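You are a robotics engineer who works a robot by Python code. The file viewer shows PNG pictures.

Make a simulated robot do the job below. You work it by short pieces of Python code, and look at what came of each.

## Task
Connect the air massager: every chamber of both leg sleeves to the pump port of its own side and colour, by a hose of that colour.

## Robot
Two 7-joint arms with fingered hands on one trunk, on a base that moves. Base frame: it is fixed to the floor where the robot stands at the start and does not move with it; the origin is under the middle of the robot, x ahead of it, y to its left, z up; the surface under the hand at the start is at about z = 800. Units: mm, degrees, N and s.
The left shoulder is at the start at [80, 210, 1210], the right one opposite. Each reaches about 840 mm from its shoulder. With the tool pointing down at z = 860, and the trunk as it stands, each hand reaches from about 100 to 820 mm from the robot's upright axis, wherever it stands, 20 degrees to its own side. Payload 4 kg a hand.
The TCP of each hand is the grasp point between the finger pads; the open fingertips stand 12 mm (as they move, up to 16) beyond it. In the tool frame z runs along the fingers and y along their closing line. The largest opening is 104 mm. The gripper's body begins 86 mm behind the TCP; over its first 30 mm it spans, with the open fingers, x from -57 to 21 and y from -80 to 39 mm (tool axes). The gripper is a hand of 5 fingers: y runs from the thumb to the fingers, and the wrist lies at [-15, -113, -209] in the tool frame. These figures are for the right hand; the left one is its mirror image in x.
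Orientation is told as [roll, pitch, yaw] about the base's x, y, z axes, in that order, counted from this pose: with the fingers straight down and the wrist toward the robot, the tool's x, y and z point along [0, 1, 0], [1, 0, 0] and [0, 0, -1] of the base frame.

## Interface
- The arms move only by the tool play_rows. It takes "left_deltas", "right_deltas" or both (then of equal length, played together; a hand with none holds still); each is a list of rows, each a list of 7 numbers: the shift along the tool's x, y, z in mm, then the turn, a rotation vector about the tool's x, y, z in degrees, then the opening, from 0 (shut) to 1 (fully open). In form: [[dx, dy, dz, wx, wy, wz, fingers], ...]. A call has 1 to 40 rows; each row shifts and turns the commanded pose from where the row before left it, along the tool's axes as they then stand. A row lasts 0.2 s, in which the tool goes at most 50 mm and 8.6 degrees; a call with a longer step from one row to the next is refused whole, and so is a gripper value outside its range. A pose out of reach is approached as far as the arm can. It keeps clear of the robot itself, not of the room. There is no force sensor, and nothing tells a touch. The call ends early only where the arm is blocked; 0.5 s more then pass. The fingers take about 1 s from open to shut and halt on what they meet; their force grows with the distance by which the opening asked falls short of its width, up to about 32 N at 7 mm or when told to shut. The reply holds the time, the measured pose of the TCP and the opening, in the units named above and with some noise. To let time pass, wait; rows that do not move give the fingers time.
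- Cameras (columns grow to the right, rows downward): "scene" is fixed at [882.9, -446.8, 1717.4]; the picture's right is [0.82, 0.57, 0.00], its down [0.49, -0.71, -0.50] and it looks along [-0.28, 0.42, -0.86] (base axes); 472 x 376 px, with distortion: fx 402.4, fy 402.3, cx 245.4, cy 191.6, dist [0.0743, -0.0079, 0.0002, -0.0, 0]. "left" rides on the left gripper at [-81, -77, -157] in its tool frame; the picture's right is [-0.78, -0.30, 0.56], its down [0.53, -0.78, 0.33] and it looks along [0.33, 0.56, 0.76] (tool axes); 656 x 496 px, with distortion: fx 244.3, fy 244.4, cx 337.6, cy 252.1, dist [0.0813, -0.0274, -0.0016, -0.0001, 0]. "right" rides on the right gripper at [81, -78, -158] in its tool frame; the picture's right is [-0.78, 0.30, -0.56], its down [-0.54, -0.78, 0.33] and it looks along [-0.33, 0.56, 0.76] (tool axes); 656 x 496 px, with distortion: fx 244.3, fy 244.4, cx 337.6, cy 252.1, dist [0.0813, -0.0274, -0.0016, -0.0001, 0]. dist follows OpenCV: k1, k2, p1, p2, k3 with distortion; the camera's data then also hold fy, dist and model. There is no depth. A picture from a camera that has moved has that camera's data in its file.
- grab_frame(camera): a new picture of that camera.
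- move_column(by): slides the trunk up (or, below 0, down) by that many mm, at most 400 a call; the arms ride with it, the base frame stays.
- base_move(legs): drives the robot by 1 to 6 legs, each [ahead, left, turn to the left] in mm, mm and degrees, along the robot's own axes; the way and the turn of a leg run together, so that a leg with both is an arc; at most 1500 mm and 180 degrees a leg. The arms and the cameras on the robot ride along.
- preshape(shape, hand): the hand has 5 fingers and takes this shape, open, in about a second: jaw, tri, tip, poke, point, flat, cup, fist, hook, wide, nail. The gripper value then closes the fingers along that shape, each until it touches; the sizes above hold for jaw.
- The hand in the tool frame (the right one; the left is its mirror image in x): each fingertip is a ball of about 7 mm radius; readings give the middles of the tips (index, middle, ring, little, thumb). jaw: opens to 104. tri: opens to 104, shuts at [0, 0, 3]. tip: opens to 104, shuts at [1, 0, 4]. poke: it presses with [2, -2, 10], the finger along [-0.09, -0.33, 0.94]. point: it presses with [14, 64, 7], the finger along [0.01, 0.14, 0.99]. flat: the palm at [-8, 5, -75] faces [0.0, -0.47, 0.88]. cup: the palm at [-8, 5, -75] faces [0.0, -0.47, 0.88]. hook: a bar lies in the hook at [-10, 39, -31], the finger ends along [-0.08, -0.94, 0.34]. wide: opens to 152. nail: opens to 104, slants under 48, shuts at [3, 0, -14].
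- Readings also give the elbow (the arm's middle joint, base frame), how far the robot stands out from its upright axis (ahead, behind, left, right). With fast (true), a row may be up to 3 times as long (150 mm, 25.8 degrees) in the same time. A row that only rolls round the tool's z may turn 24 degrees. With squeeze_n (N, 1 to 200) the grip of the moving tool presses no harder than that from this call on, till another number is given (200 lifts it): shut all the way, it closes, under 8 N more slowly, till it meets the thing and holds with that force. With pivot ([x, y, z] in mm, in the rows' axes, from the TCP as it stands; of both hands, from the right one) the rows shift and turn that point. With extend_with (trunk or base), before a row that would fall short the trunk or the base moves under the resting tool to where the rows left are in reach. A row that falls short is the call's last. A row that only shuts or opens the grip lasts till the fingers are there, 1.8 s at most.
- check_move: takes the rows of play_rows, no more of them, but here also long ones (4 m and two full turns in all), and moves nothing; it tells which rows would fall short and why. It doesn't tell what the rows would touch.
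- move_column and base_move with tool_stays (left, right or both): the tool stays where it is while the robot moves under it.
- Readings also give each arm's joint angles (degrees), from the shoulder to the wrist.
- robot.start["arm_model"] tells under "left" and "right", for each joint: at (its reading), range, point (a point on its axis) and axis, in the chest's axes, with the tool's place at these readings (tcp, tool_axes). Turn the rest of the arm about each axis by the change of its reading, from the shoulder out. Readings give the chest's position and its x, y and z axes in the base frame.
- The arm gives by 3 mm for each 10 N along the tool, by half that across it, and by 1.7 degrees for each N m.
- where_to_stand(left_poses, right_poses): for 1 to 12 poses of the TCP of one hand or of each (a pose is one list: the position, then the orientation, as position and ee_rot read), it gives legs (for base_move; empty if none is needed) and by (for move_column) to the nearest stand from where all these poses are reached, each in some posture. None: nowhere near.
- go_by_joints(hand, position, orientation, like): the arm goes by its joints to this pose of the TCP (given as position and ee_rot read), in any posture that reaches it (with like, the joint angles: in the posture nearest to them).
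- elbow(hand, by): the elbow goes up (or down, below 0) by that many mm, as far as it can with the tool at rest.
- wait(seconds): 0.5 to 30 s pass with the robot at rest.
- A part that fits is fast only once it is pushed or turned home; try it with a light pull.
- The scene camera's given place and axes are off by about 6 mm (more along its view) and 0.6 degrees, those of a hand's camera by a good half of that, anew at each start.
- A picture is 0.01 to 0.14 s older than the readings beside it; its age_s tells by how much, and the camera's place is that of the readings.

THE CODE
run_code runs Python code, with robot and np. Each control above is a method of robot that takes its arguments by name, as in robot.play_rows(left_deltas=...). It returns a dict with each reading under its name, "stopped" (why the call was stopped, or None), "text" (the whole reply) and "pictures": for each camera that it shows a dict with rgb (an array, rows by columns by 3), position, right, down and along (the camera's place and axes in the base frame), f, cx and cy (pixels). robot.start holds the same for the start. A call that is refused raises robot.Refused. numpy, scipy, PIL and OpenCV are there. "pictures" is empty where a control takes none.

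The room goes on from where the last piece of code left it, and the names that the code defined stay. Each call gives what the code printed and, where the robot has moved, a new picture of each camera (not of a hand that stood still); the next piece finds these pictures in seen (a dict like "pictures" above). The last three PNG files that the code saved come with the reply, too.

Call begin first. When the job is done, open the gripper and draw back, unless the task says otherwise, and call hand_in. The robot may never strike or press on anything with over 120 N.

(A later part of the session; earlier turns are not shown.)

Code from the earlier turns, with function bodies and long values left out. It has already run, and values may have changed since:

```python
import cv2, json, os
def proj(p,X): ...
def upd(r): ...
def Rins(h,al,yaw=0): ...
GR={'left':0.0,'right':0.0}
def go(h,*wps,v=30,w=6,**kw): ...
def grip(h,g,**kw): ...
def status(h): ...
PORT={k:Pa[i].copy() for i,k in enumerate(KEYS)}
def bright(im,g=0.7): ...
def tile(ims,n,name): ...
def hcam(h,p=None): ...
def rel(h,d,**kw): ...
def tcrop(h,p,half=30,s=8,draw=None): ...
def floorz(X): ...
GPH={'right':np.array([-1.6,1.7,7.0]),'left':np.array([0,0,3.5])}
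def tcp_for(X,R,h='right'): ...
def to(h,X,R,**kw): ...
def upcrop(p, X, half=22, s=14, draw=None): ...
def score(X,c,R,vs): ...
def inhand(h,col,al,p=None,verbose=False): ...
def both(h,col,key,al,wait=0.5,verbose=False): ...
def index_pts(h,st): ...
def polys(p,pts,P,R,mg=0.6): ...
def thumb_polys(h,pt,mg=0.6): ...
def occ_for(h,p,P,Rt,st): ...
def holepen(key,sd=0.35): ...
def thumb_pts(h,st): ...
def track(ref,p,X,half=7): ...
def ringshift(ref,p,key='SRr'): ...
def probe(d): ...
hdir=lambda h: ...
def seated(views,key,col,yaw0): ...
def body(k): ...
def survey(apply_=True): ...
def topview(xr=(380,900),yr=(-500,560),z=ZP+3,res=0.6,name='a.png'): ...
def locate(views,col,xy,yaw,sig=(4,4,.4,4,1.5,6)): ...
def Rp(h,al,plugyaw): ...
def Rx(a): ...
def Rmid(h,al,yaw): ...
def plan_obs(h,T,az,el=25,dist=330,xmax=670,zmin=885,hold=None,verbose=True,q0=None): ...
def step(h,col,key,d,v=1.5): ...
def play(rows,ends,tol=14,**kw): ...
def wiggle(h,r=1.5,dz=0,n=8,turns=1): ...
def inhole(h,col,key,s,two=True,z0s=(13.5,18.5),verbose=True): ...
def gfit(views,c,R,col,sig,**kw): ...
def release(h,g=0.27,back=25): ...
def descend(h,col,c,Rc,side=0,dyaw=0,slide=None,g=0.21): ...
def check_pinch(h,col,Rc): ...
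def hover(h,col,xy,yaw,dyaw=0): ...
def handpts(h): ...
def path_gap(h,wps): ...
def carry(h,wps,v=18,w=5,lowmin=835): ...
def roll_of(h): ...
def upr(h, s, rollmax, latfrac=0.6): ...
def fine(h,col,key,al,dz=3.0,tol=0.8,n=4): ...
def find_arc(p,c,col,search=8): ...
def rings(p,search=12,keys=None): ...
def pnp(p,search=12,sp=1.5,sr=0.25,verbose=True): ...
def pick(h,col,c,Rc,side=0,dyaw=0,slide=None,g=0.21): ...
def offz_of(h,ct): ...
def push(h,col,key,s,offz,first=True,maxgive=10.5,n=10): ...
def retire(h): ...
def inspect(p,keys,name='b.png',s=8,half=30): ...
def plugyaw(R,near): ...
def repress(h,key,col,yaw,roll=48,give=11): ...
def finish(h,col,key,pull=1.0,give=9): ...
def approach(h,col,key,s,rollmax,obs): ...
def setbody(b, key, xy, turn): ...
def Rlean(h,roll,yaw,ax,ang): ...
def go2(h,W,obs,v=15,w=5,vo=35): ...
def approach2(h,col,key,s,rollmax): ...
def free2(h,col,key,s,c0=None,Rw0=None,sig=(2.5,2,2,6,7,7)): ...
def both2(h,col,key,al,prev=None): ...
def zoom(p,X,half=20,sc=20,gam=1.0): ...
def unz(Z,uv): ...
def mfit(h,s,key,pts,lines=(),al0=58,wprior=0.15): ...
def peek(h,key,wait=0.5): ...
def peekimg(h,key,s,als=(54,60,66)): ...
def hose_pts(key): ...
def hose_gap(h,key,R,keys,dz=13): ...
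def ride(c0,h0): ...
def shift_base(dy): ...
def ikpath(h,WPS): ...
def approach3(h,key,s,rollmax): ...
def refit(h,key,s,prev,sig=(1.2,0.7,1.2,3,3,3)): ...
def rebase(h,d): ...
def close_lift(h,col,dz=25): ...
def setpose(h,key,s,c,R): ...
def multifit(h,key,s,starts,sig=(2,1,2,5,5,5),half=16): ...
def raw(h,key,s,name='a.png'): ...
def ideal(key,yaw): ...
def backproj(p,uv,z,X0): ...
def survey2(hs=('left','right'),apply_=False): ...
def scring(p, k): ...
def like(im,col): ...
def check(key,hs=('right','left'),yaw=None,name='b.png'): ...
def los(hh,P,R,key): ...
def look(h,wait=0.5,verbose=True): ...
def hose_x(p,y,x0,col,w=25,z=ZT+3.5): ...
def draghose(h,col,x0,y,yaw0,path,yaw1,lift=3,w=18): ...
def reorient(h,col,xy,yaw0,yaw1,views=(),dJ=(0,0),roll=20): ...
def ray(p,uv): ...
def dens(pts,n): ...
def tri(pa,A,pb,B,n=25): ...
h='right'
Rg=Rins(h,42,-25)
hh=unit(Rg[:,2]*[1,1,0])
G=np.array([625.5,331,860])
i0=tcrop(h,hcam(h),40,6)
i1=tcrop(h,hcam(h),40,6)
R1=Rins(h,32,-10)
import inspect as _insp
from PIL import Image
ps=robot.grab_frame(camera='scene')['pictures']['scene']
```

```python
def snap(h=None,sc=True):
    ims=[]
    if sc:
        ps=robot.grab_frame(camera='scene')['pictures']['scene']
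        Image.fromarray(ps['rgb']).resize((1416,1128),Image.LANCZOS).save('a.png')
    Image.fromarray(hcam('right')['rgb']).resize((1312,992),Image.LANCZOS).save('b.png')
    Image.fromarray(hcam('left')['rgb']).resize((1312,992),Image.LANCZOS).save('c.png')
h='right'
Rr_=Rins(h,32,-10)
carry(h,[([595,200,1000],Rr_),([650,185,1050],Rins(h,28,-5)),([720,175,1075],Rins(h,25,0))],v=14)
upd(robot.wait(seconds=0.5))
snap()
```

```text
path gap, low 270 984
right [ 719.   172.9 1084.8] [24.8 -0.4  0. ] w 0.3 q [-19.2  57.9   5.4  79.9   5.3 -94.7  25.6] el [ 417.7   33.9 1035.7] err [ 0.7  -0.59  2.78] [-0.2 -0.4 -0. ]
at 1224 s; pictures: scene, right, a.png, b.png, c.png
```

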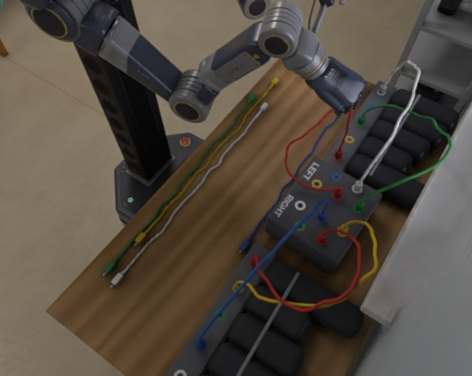

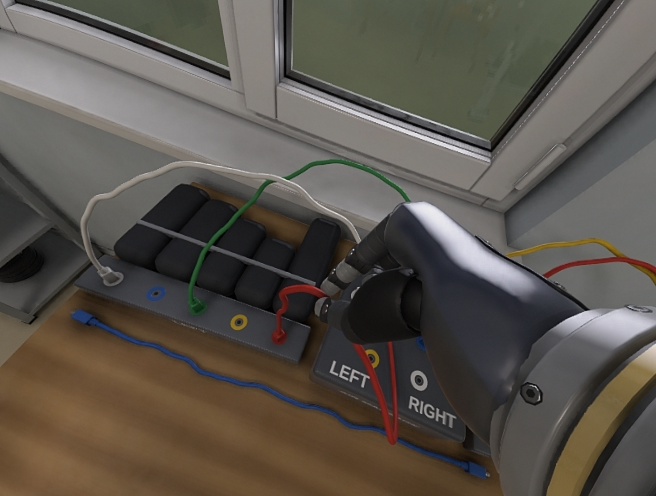

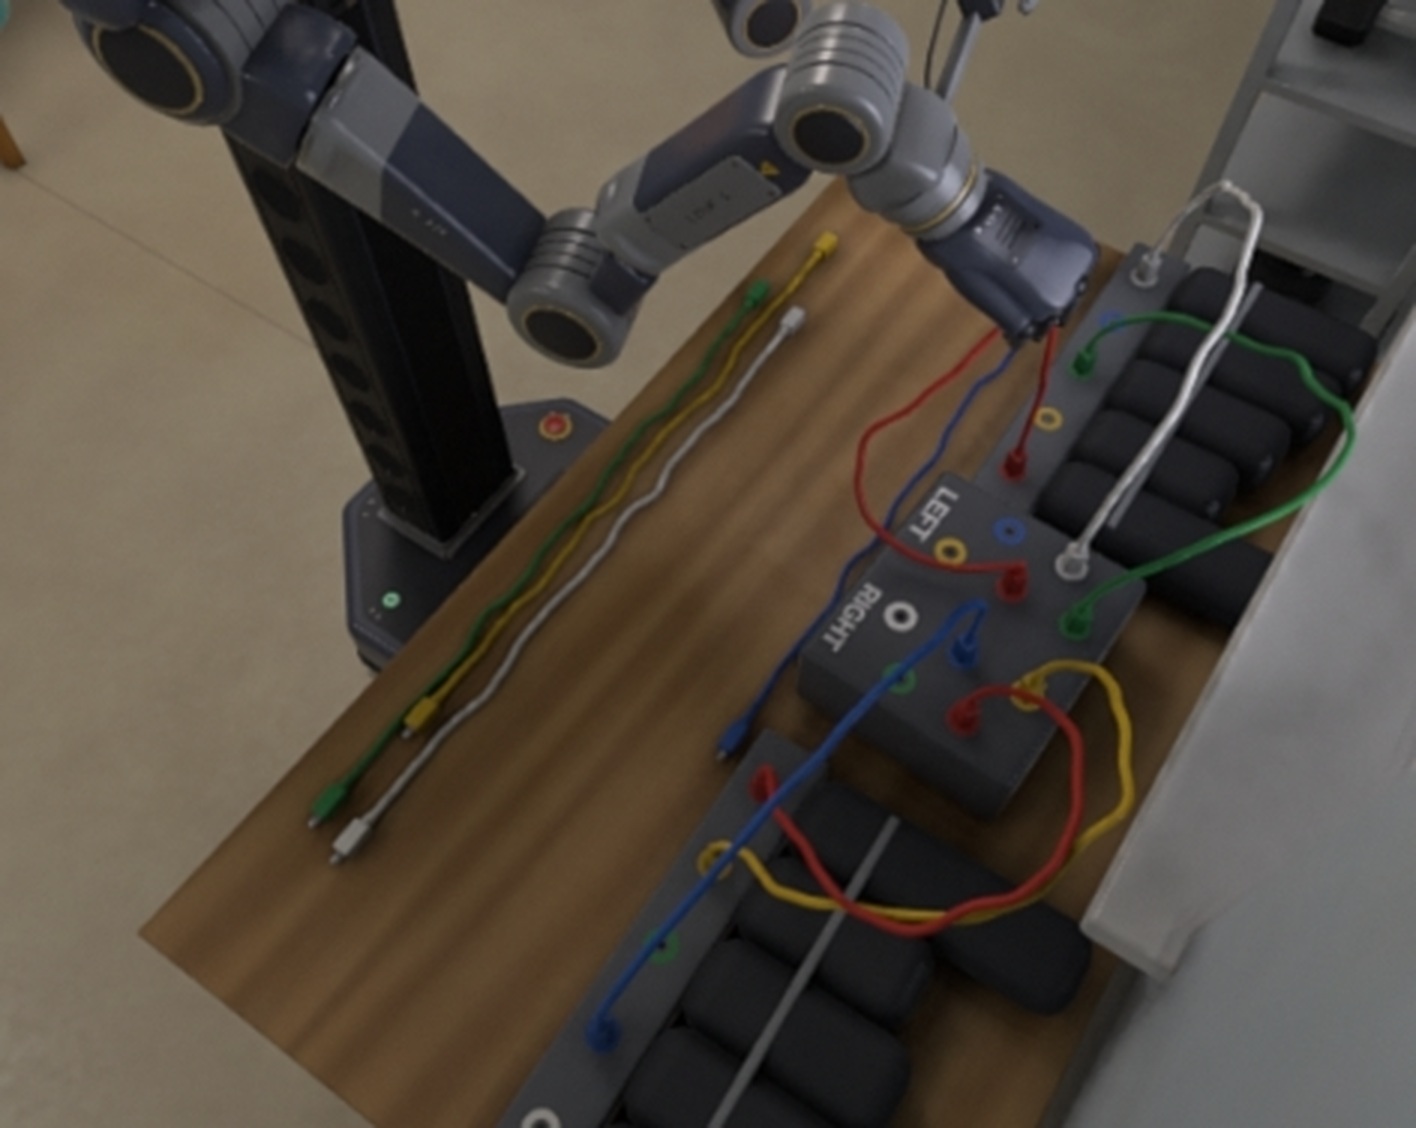

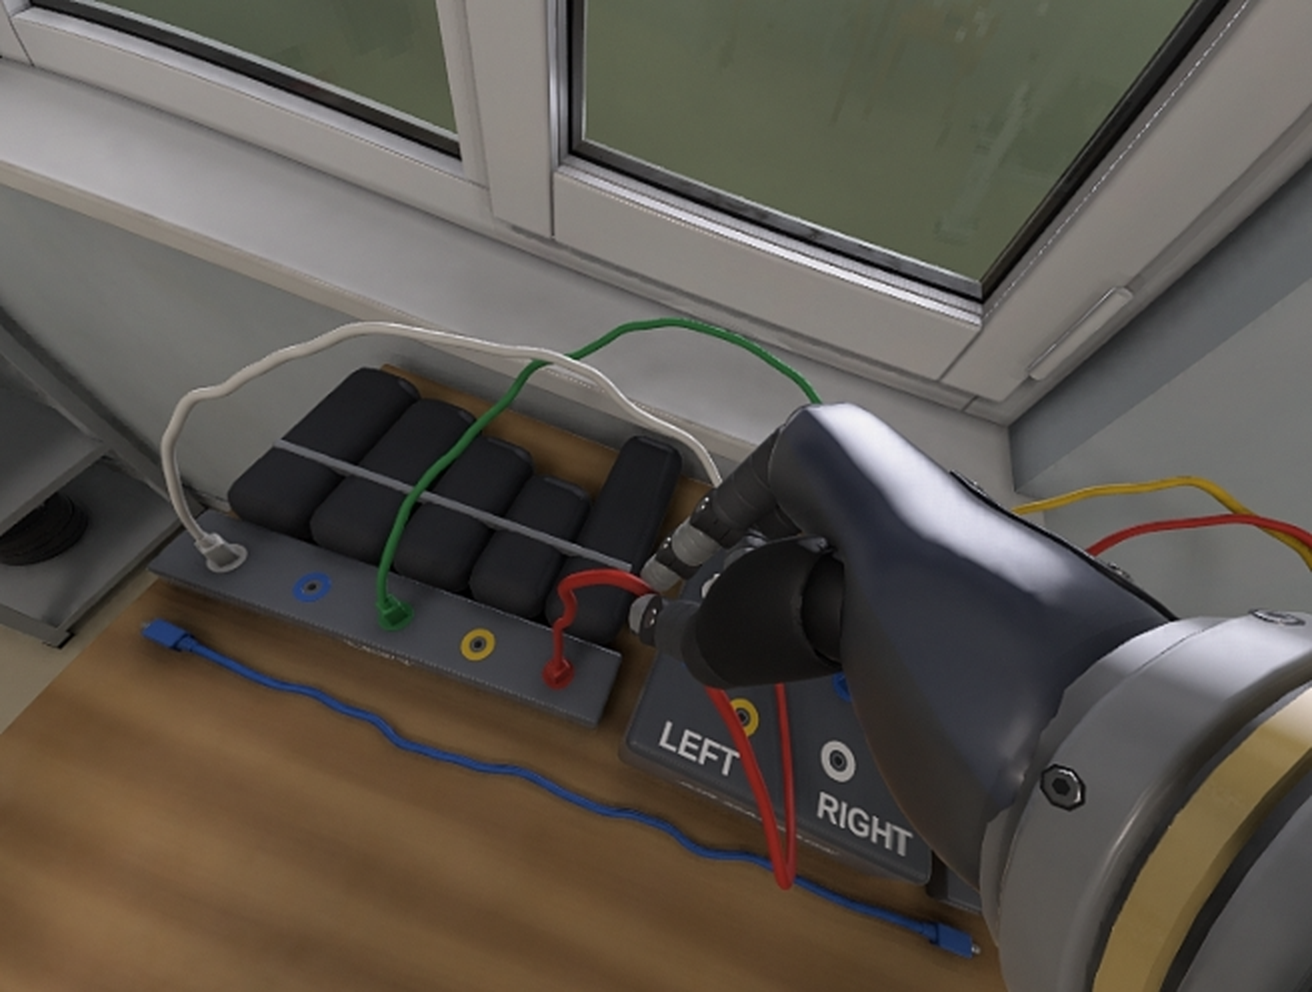

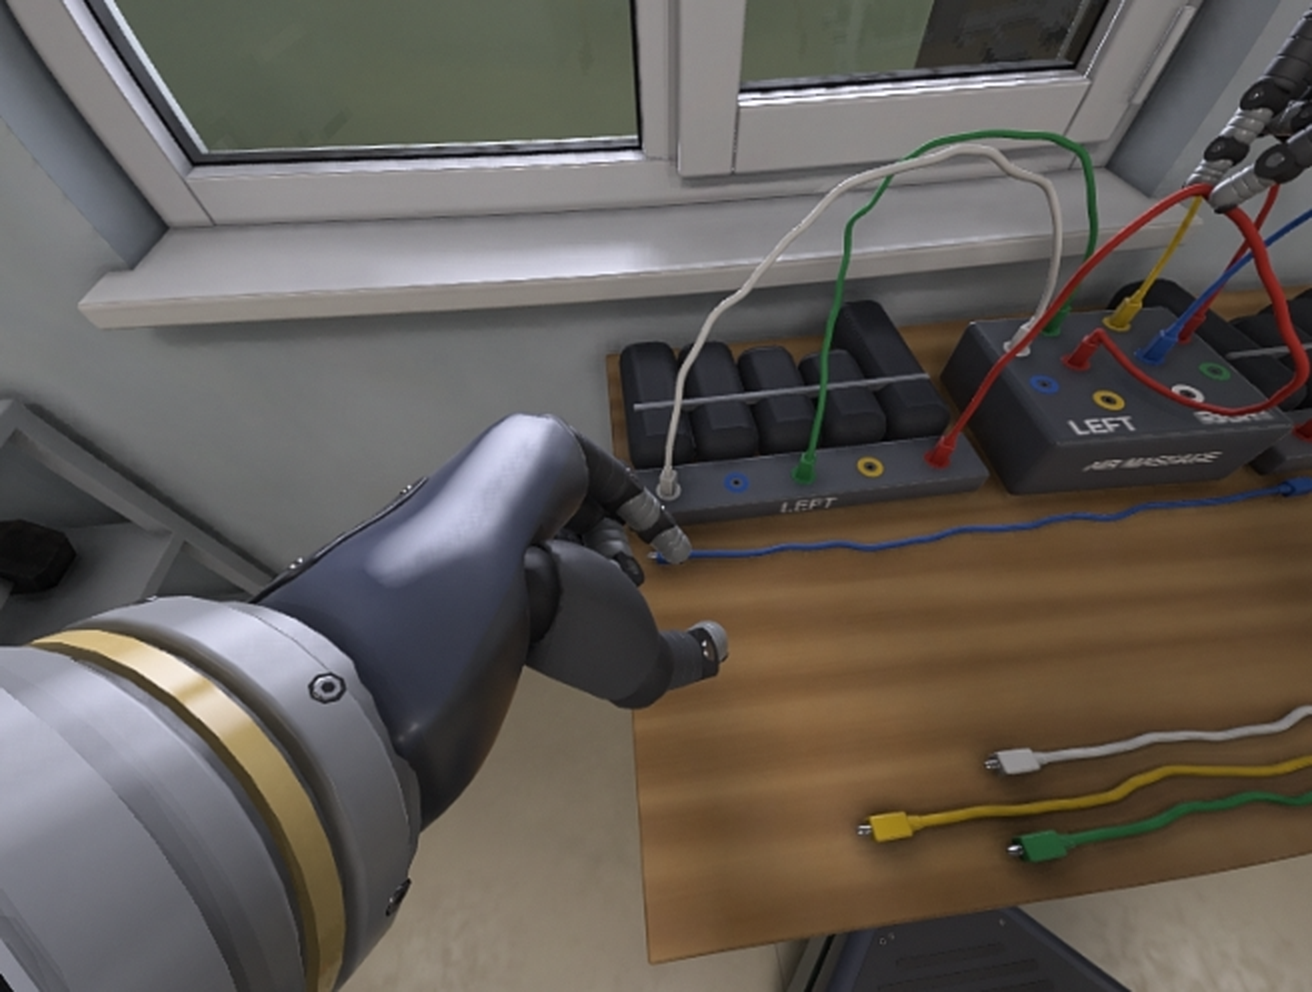

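```python
h='right'
grip(h,0,squeeze_n=2)
carry(h,[([725,230,1080],Rins(h,15,0)),([728,290,1072],Rins(h,5,0))],v=10)
upd(robot.wait(seconds=1.0))
snap()
```

```text
path gap, low 227 1132
right [ 726.1  291.4 1080.6] [4.8 0.  0.2] w 0.3 q [-32.   73.8  -8.5  50.3  -9.8 -90.8  35.4] el [ 426.5  100.1 1106.9] err [-0.2   0.42  1.49] [-0.2 -0.   0.2]
at 1229 s; pictures: scene, right, a.png, b.png, c.png
```

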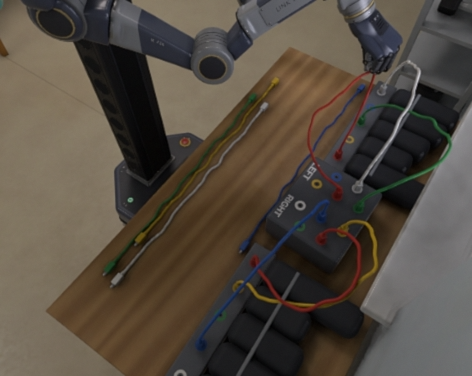

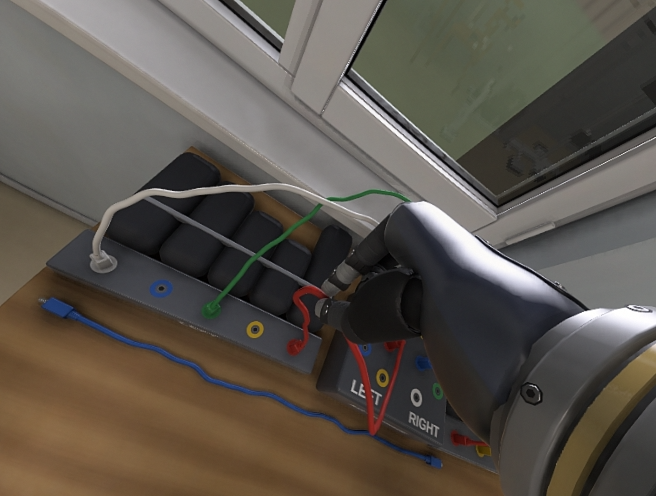

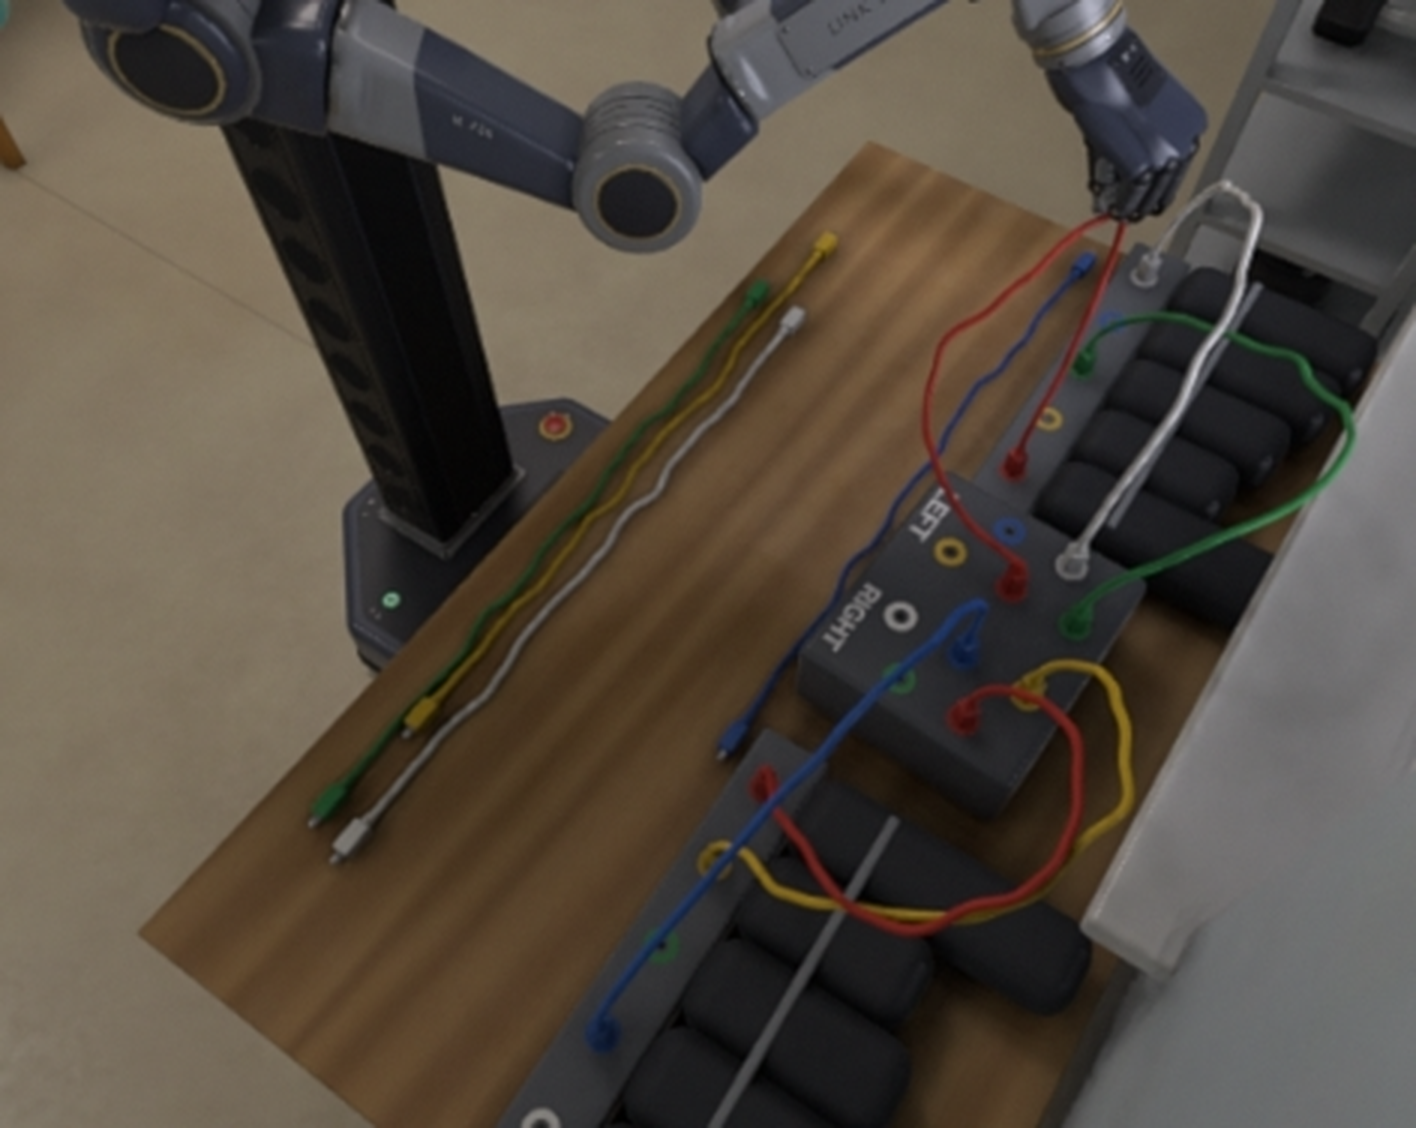

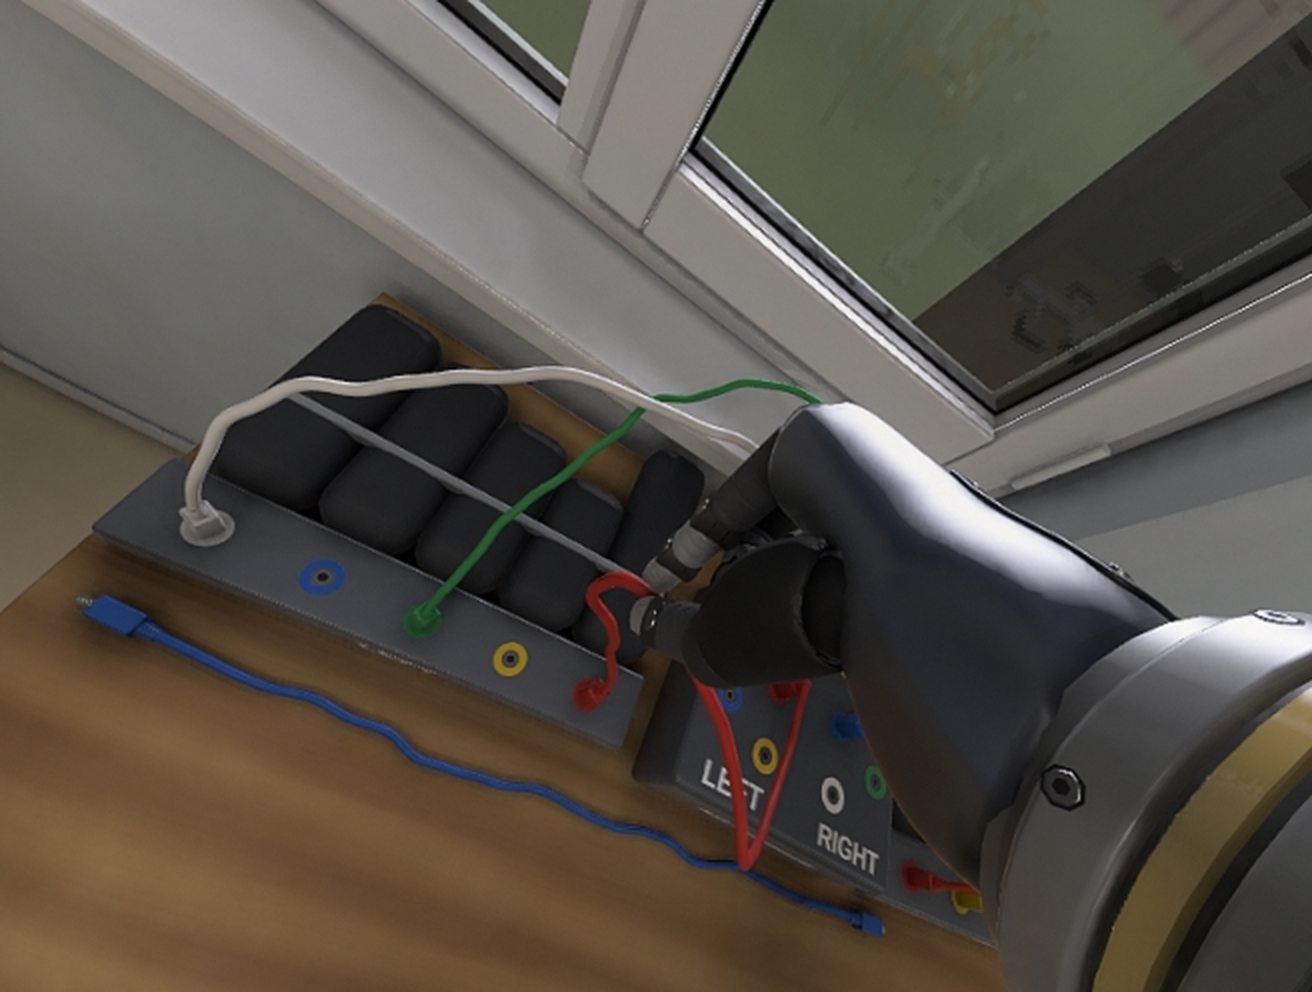

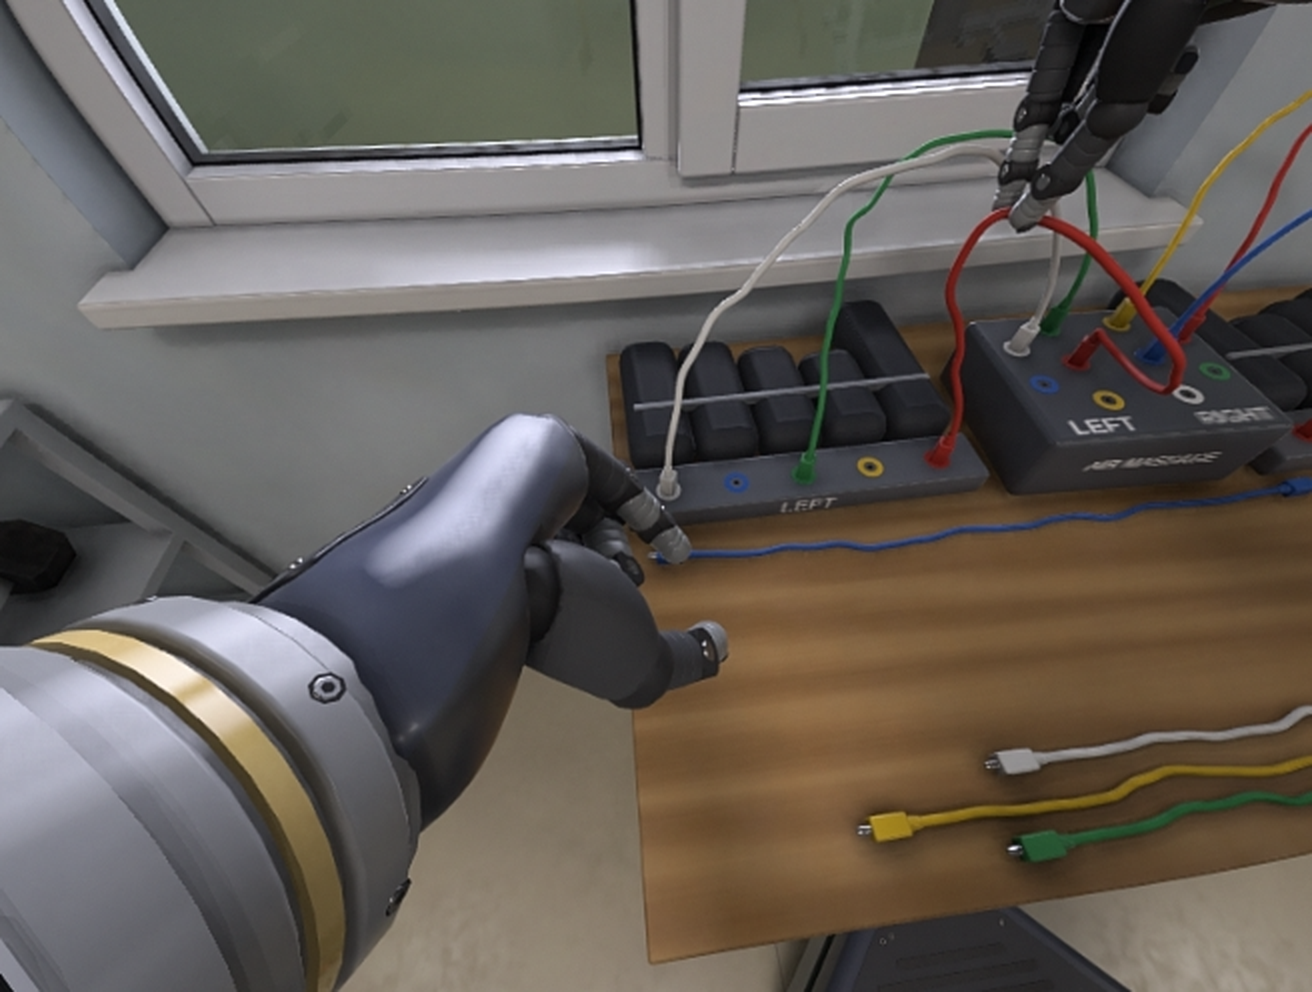

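```python
h='right'
grip(h,0,squeeze_n=5)
carry(h,[([700,230,1070],Rins(h,20,0)),([640,200,1030],Rins(h,28,-5)),([585,205,975],Rins(h,32,-10)),([560,210,915],Rins(h,32,-10))],v=16)
upd(robot.wait(seconds=0.5))
grip(h,0.27,squeeze_n=200); upd(robot.wait(seconds=1.0))
go(h,([560,120,1010],Rins(h,30,-10)),v=15); upd(robot.wait(seconds=1.0))
snap()
```

```text
path gap, low 227 964
right [557.  207.4 923.6] [31.7 -0.1 -9.8] w 0.3 q [-33.9  11.8   1.3 111.6  -6.2 -76.3  52.2] el [221.1 -23.5 913.2] err [-0.92 -0.58  1.82] [-0.31 -0.05  0.2 ]
at 1241 s; pictures: scene, right, a.png, b.png, c.png
```

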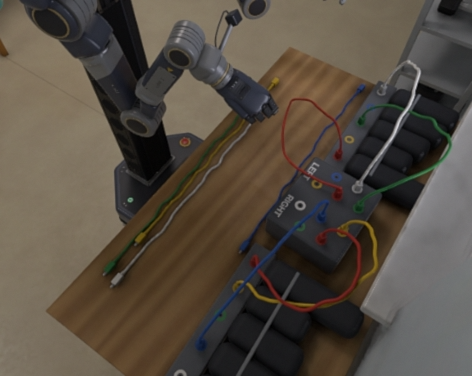

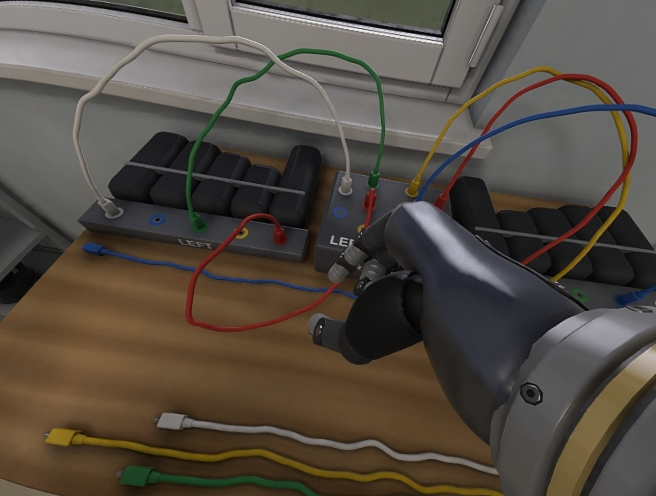

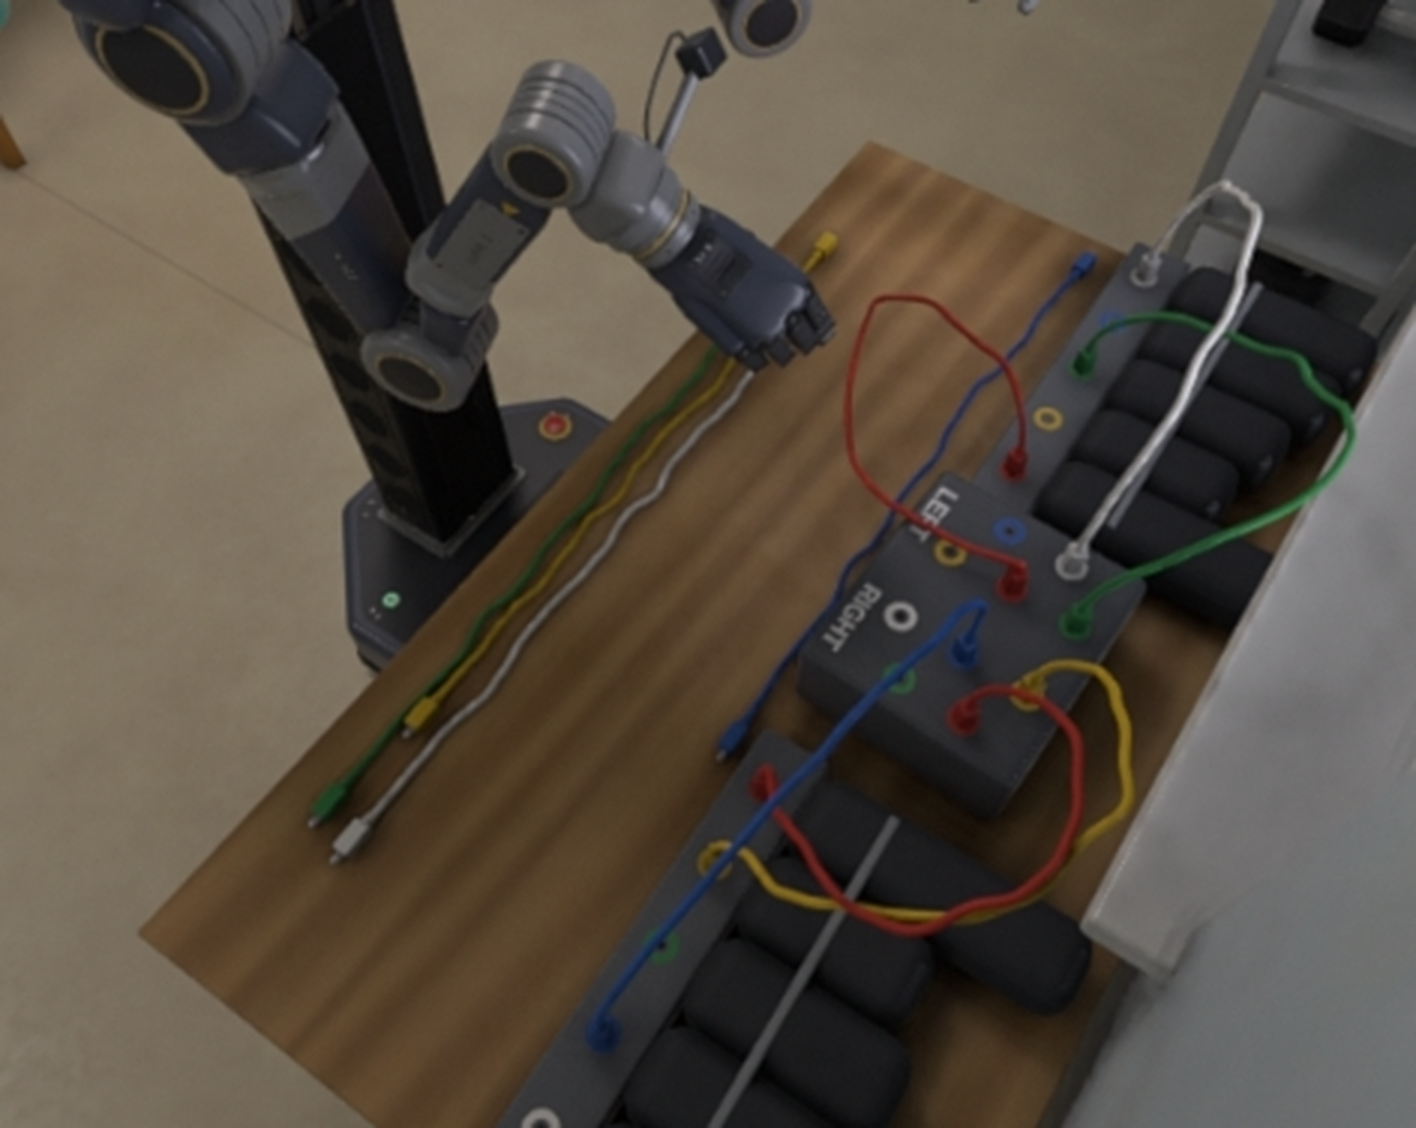

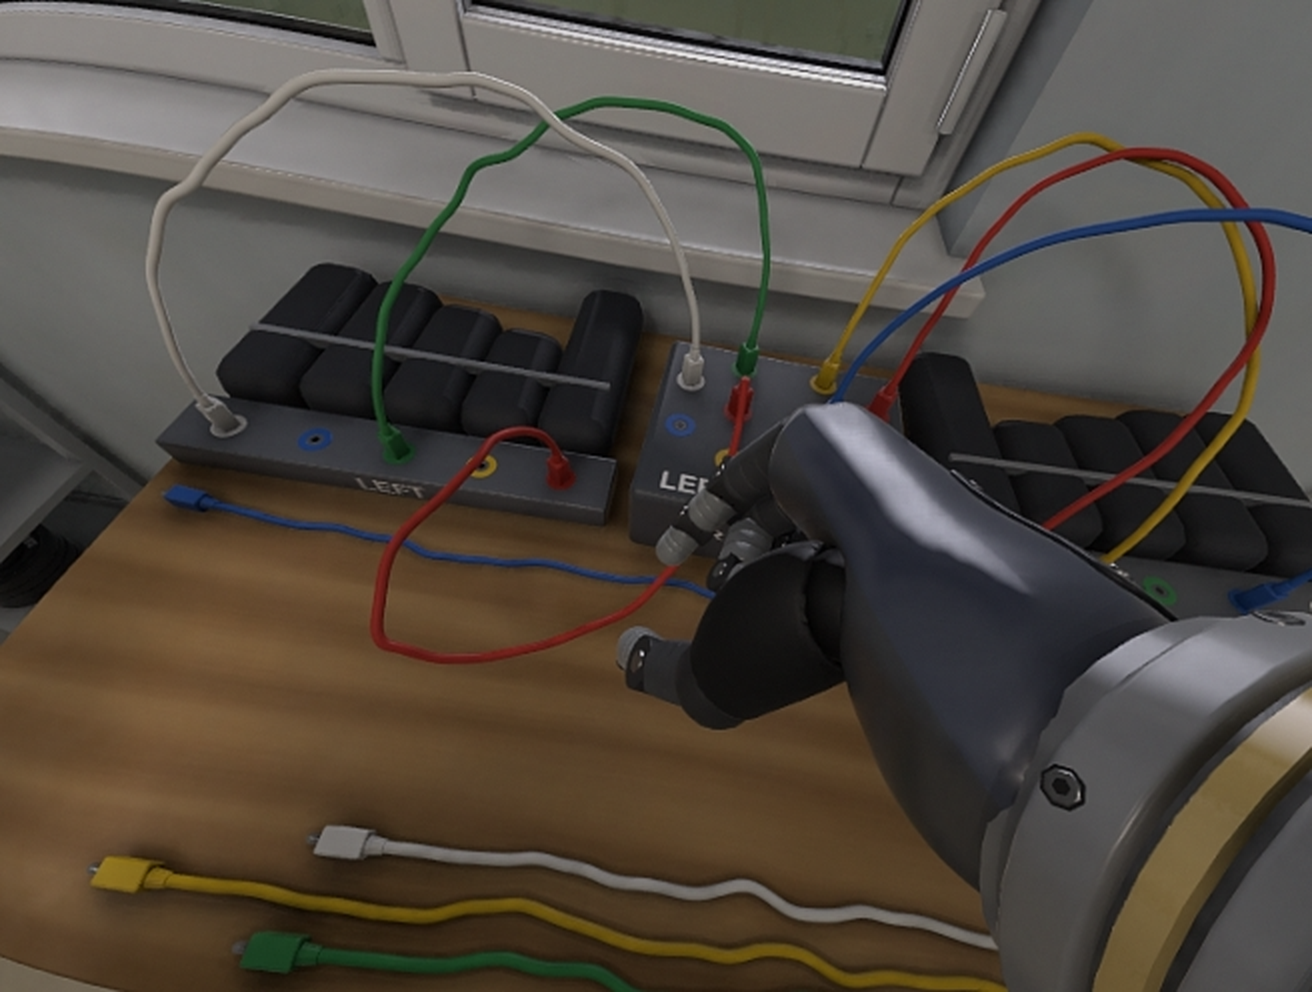

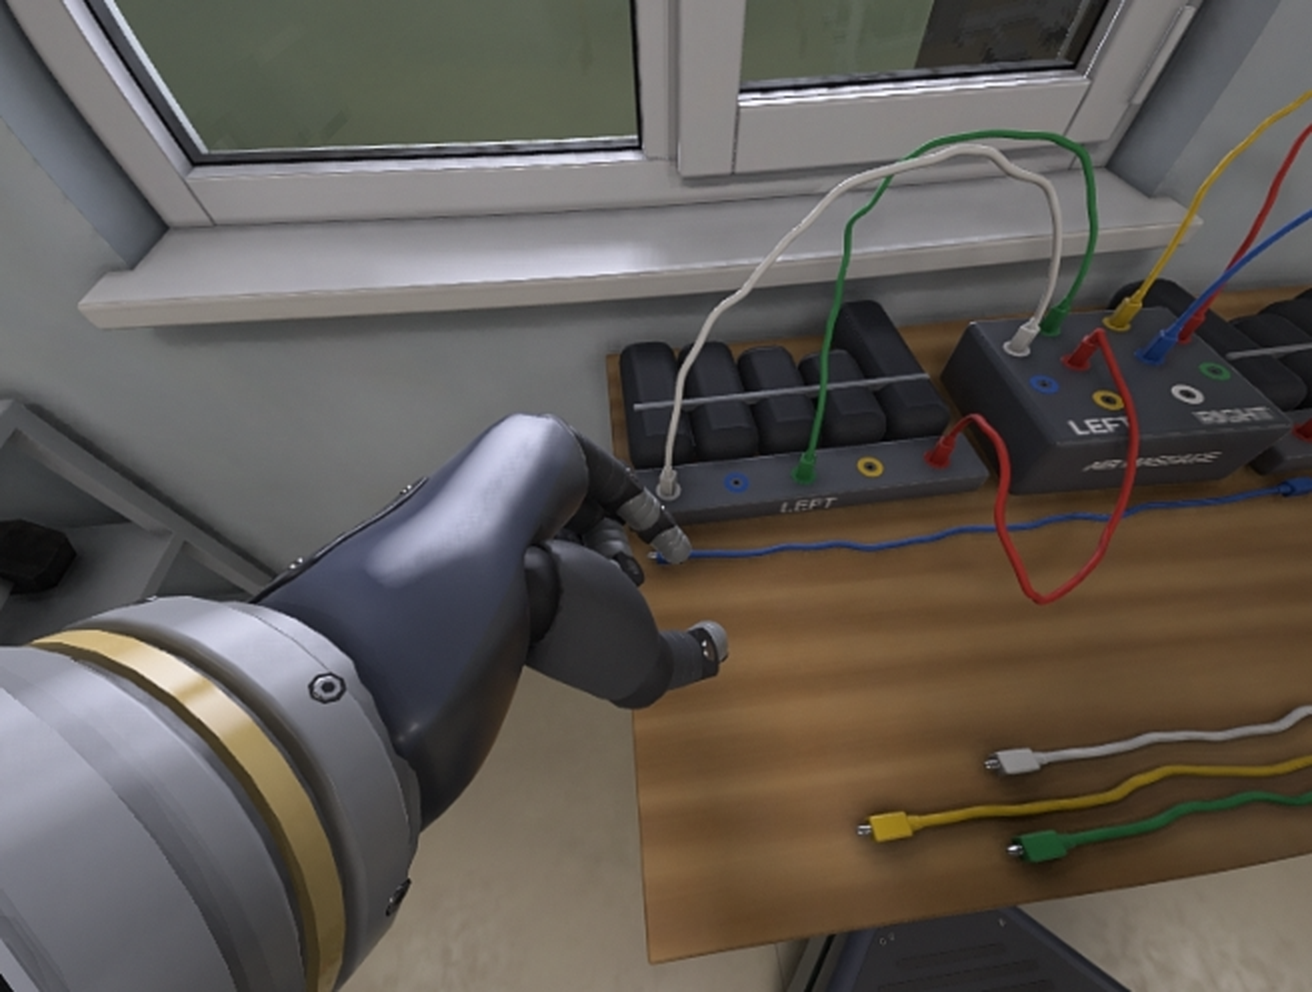

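```python
pr=look('right',wait=0,verbose=False); pl=look('left',wait=0,verbose=False)
A=np.array([(1100,332),(1118,370),(1133,410),(1136,450),(1127,495),(1110,535),(1088,572),(1065,590),(1042,601),(1028,588),(1012,555),(1000,515),(1004,470),(998,440),(982,418),(965,422),(950,440)])/2-0.25
B=np.array([(746,380),(740,420),(733,460),(712,515),(675,570),(640,604),(590,628),(520,650),(460,660),(410,655),(378,637),(378,595),(392,548),(430,508),(470,470),(495,440),(520,431),(545,440),(557,458)])/2-0.25
XH=tri(pl,A,pr,B,n=33); arc=np.r_[0,np.cumsum(np.linalg.norm(np.diff(XH,axis=0),axis=1))]
for a_,x_ in zip(arc,XH): print(round(a_),x_.round())
```

```text
0 [795.  81. 916.]
17 [778.  80. 910.]
35 [761.  81. 906.]
52 [744.  82. 901.]
69 [728.  83. 896.]
86 [713.  85. 891.]
103 [698.  88. 885.]
119 [683.  93. 879.]
135 [669.  99. 872.]
151 [656. 106. 866.]
167 [644. 113. 859.]
183 [633. 122. 853.]
200 [620. 134. 849.]
222 [606. 150. 849.]
248 [591. 170. 855.]
270 [580. 189. 858.]
288 [572. 205. 860.]
312 [562. 227. 865.]
338 [555. 249. 876.]
366 [557. 269. 895.]
379 [566. 275. 902.]
390 [577. 276. 906.]
402 [588. 277. 910.]
414 [598. 278. 915.]
427 [611. 275. 919.]
442 [624. 268. 921.]
458 [638. 260. 923.]
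474 [652. 253. 924.]
491 [669. 249. 925.]
512 [689. 244. 924.]
533 [707. 241. 913.]
547 [706. 252. 905.]
560 [698. 261. 898.]
at 1241 s; pictures: none, as the robot has not moved
```

```python
h='right'; Xg=np.array([603,154,850.]); Rg_=Rins(h,15,34)
W=[(tcp_for(Xg+[-10,-10,110],Rg_,h),Rg_),(tcp_for(Xg+[0,0,35],Rg_,h),Rg_)]
print(path_gap(h,W)); print(ikpath(h,W) if False else '')
GR[h]=0.25; go(h,*W,v=20); status(h)
pr=look('right'); pl=look('left',wait=0,verbose=False)
im=upcrop(pr,Xg+[0,0,10],60,8,None)
def mark(p,Xs,sc=2):
    im=np.array(Image.fromarray(p['rgb']).resize((656*sc,496*sc),Image.LANCZOS))
    for X in Xs:
        u=(proj(p,np.array(X,float))+0.5)*sc-0.5; cv2.circle(im,tuple(np.round(u).astype(int).ravel()),2,(0,255,255),-1)
    return im
Image.fromarray(mark(pr,XH)).save('a.png'); Image.fromarray(mark(pl,XH)).save('b.png')
```

```text
(344, 950)

right [599.5 151.9 893.2] [14.8 -0.1 34.5] w 26.3 q [-14.9  25.3   3.3  93.4  23.6 -87.2 -12.1] el [293.5 -17.6 929.8] err [-2.24 -0.93  1.02] [-0.11 -0.2   0.5 ]
pnp right SLy SLb PLw~ SLr~ SLg~ SLw~ shift [ 0.43 -1.2   0.5 ] rot [ 0.16  0.06 -0.01] rms 0.15
right true tcp [599.99 153.03 891.64] [14.85 -0.23 34.29] off [-1.75  0.2  -0.54]
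at 1244 s; pictures: scene, right, a.png, b.png
```

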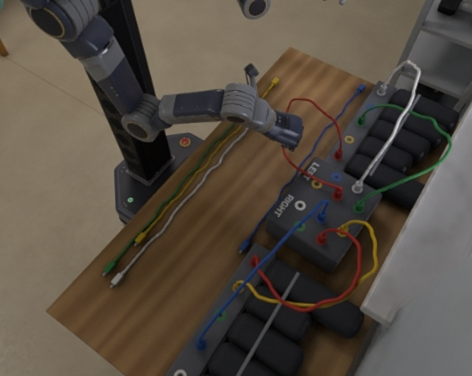

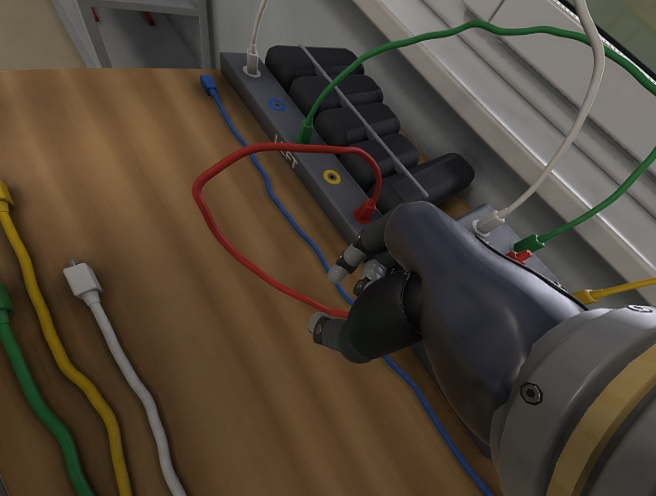

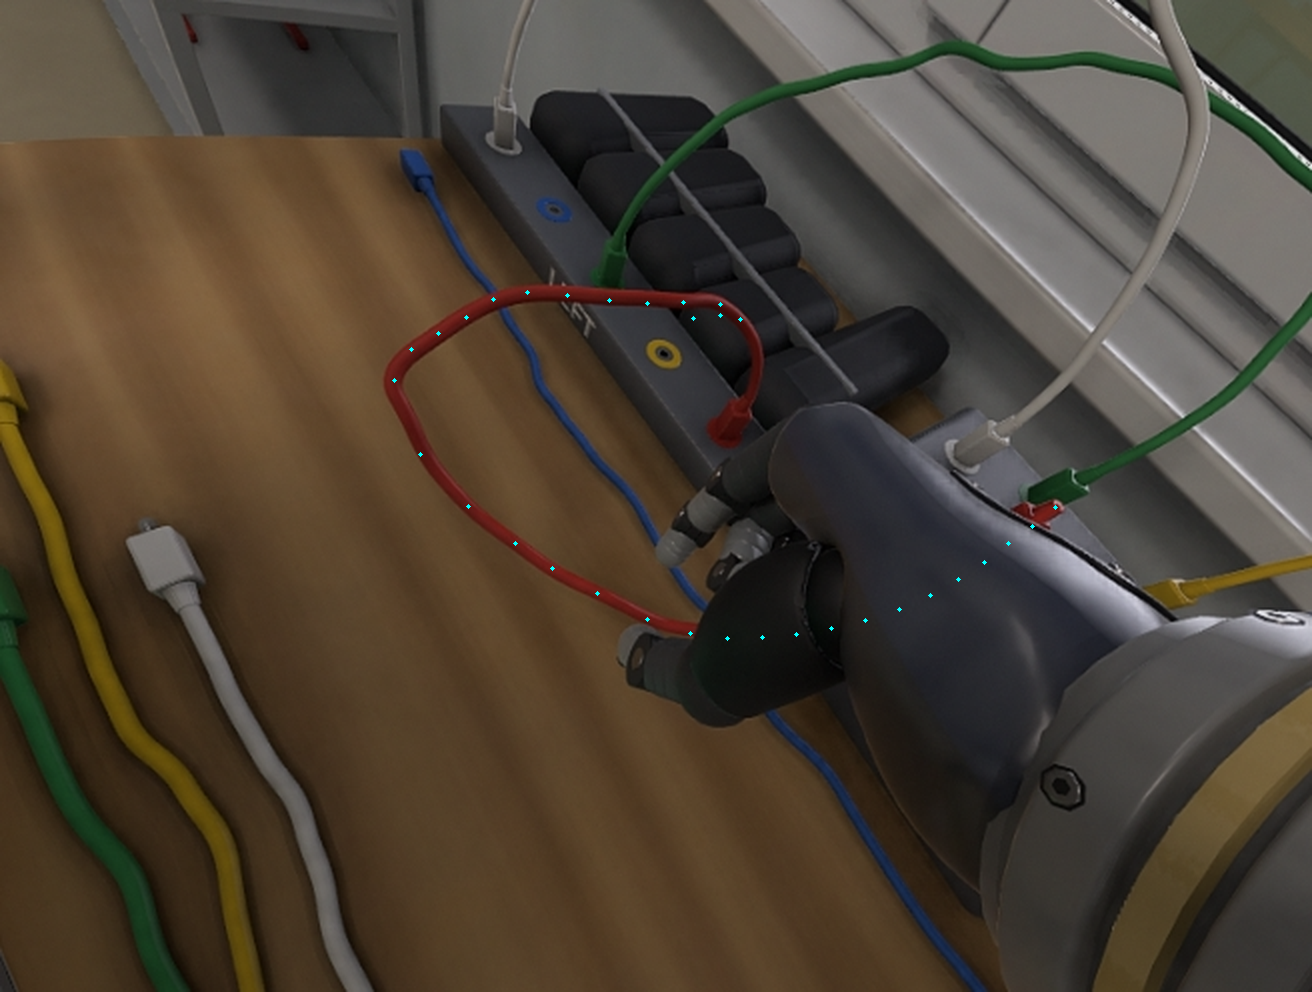

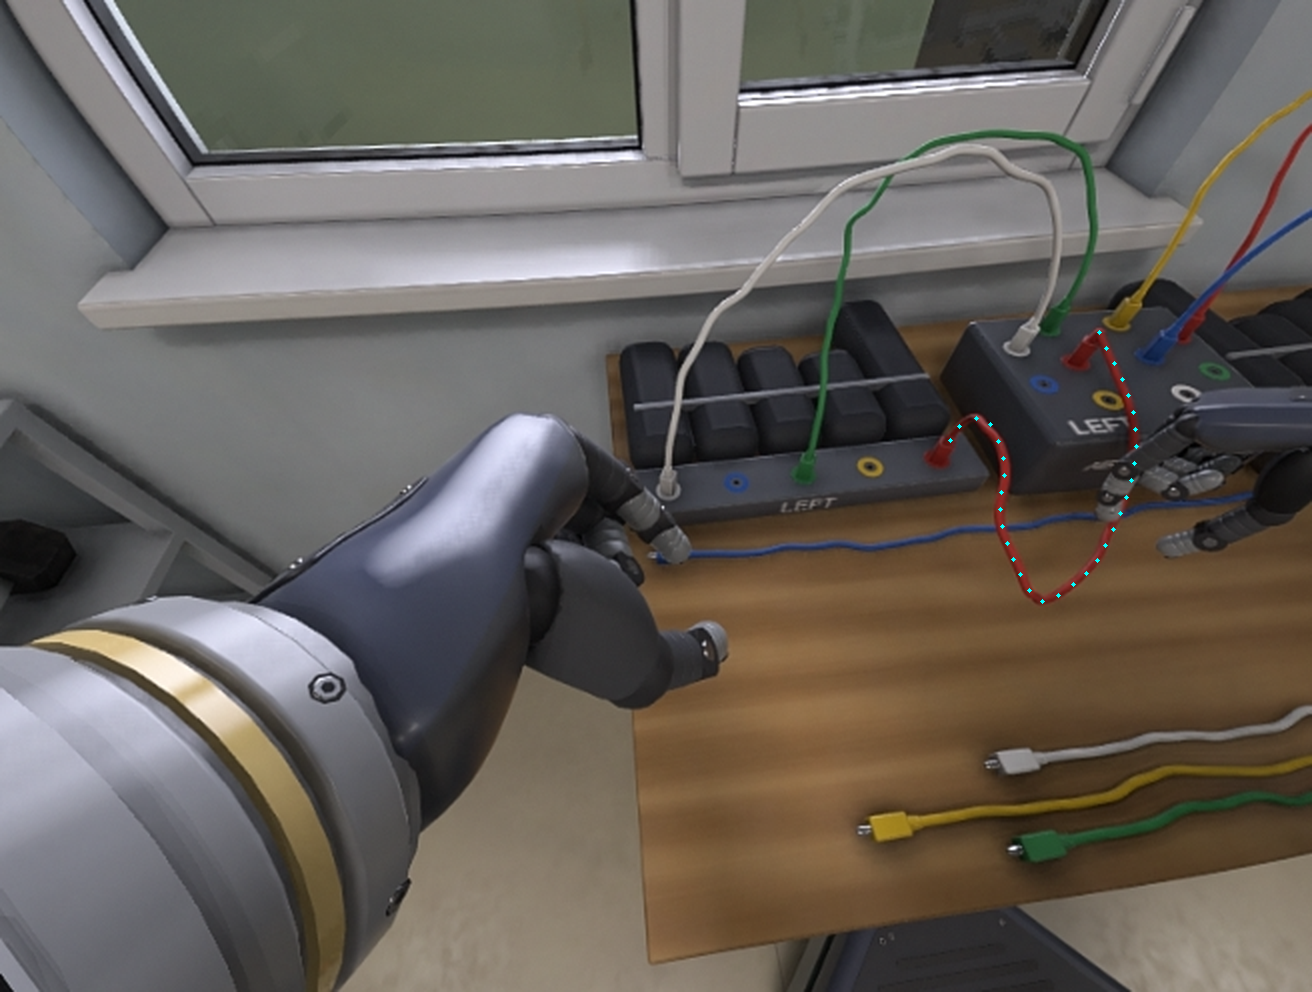

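```python
h='right'
to(h,Xg+[0,0,-1.5],Rg_,v=8); upd(robot.wait(seconds=0.5)); a=tcrop(h,hcam(h),40,6)
grip(h,0,squeeze_n=5); b=tcrop(h,hcam(h),40,6)
rel(h,[5,-5,40],v=10); upd(robot.wait(seconds=0.5)); d_=tcrop(h,hcam(h),40,6)
tile([a,b,d_],3,'a.png'); status(h); print(GPH[h])
```

```text
right [610.2 145.7 897.8] [14.8 -0.1 34.3] w 0.0 q [-13.7  27.2   3.4  91.8  24.  -87.9 -13. ] el [302.4 -18.6 932.8] err [ 1.71 -1.93  1.59] [-0.11 -0.2   0.3 ]
[-1.6  1.7  7. ]
at 1250 s; pictures: scene, right, a.png
```

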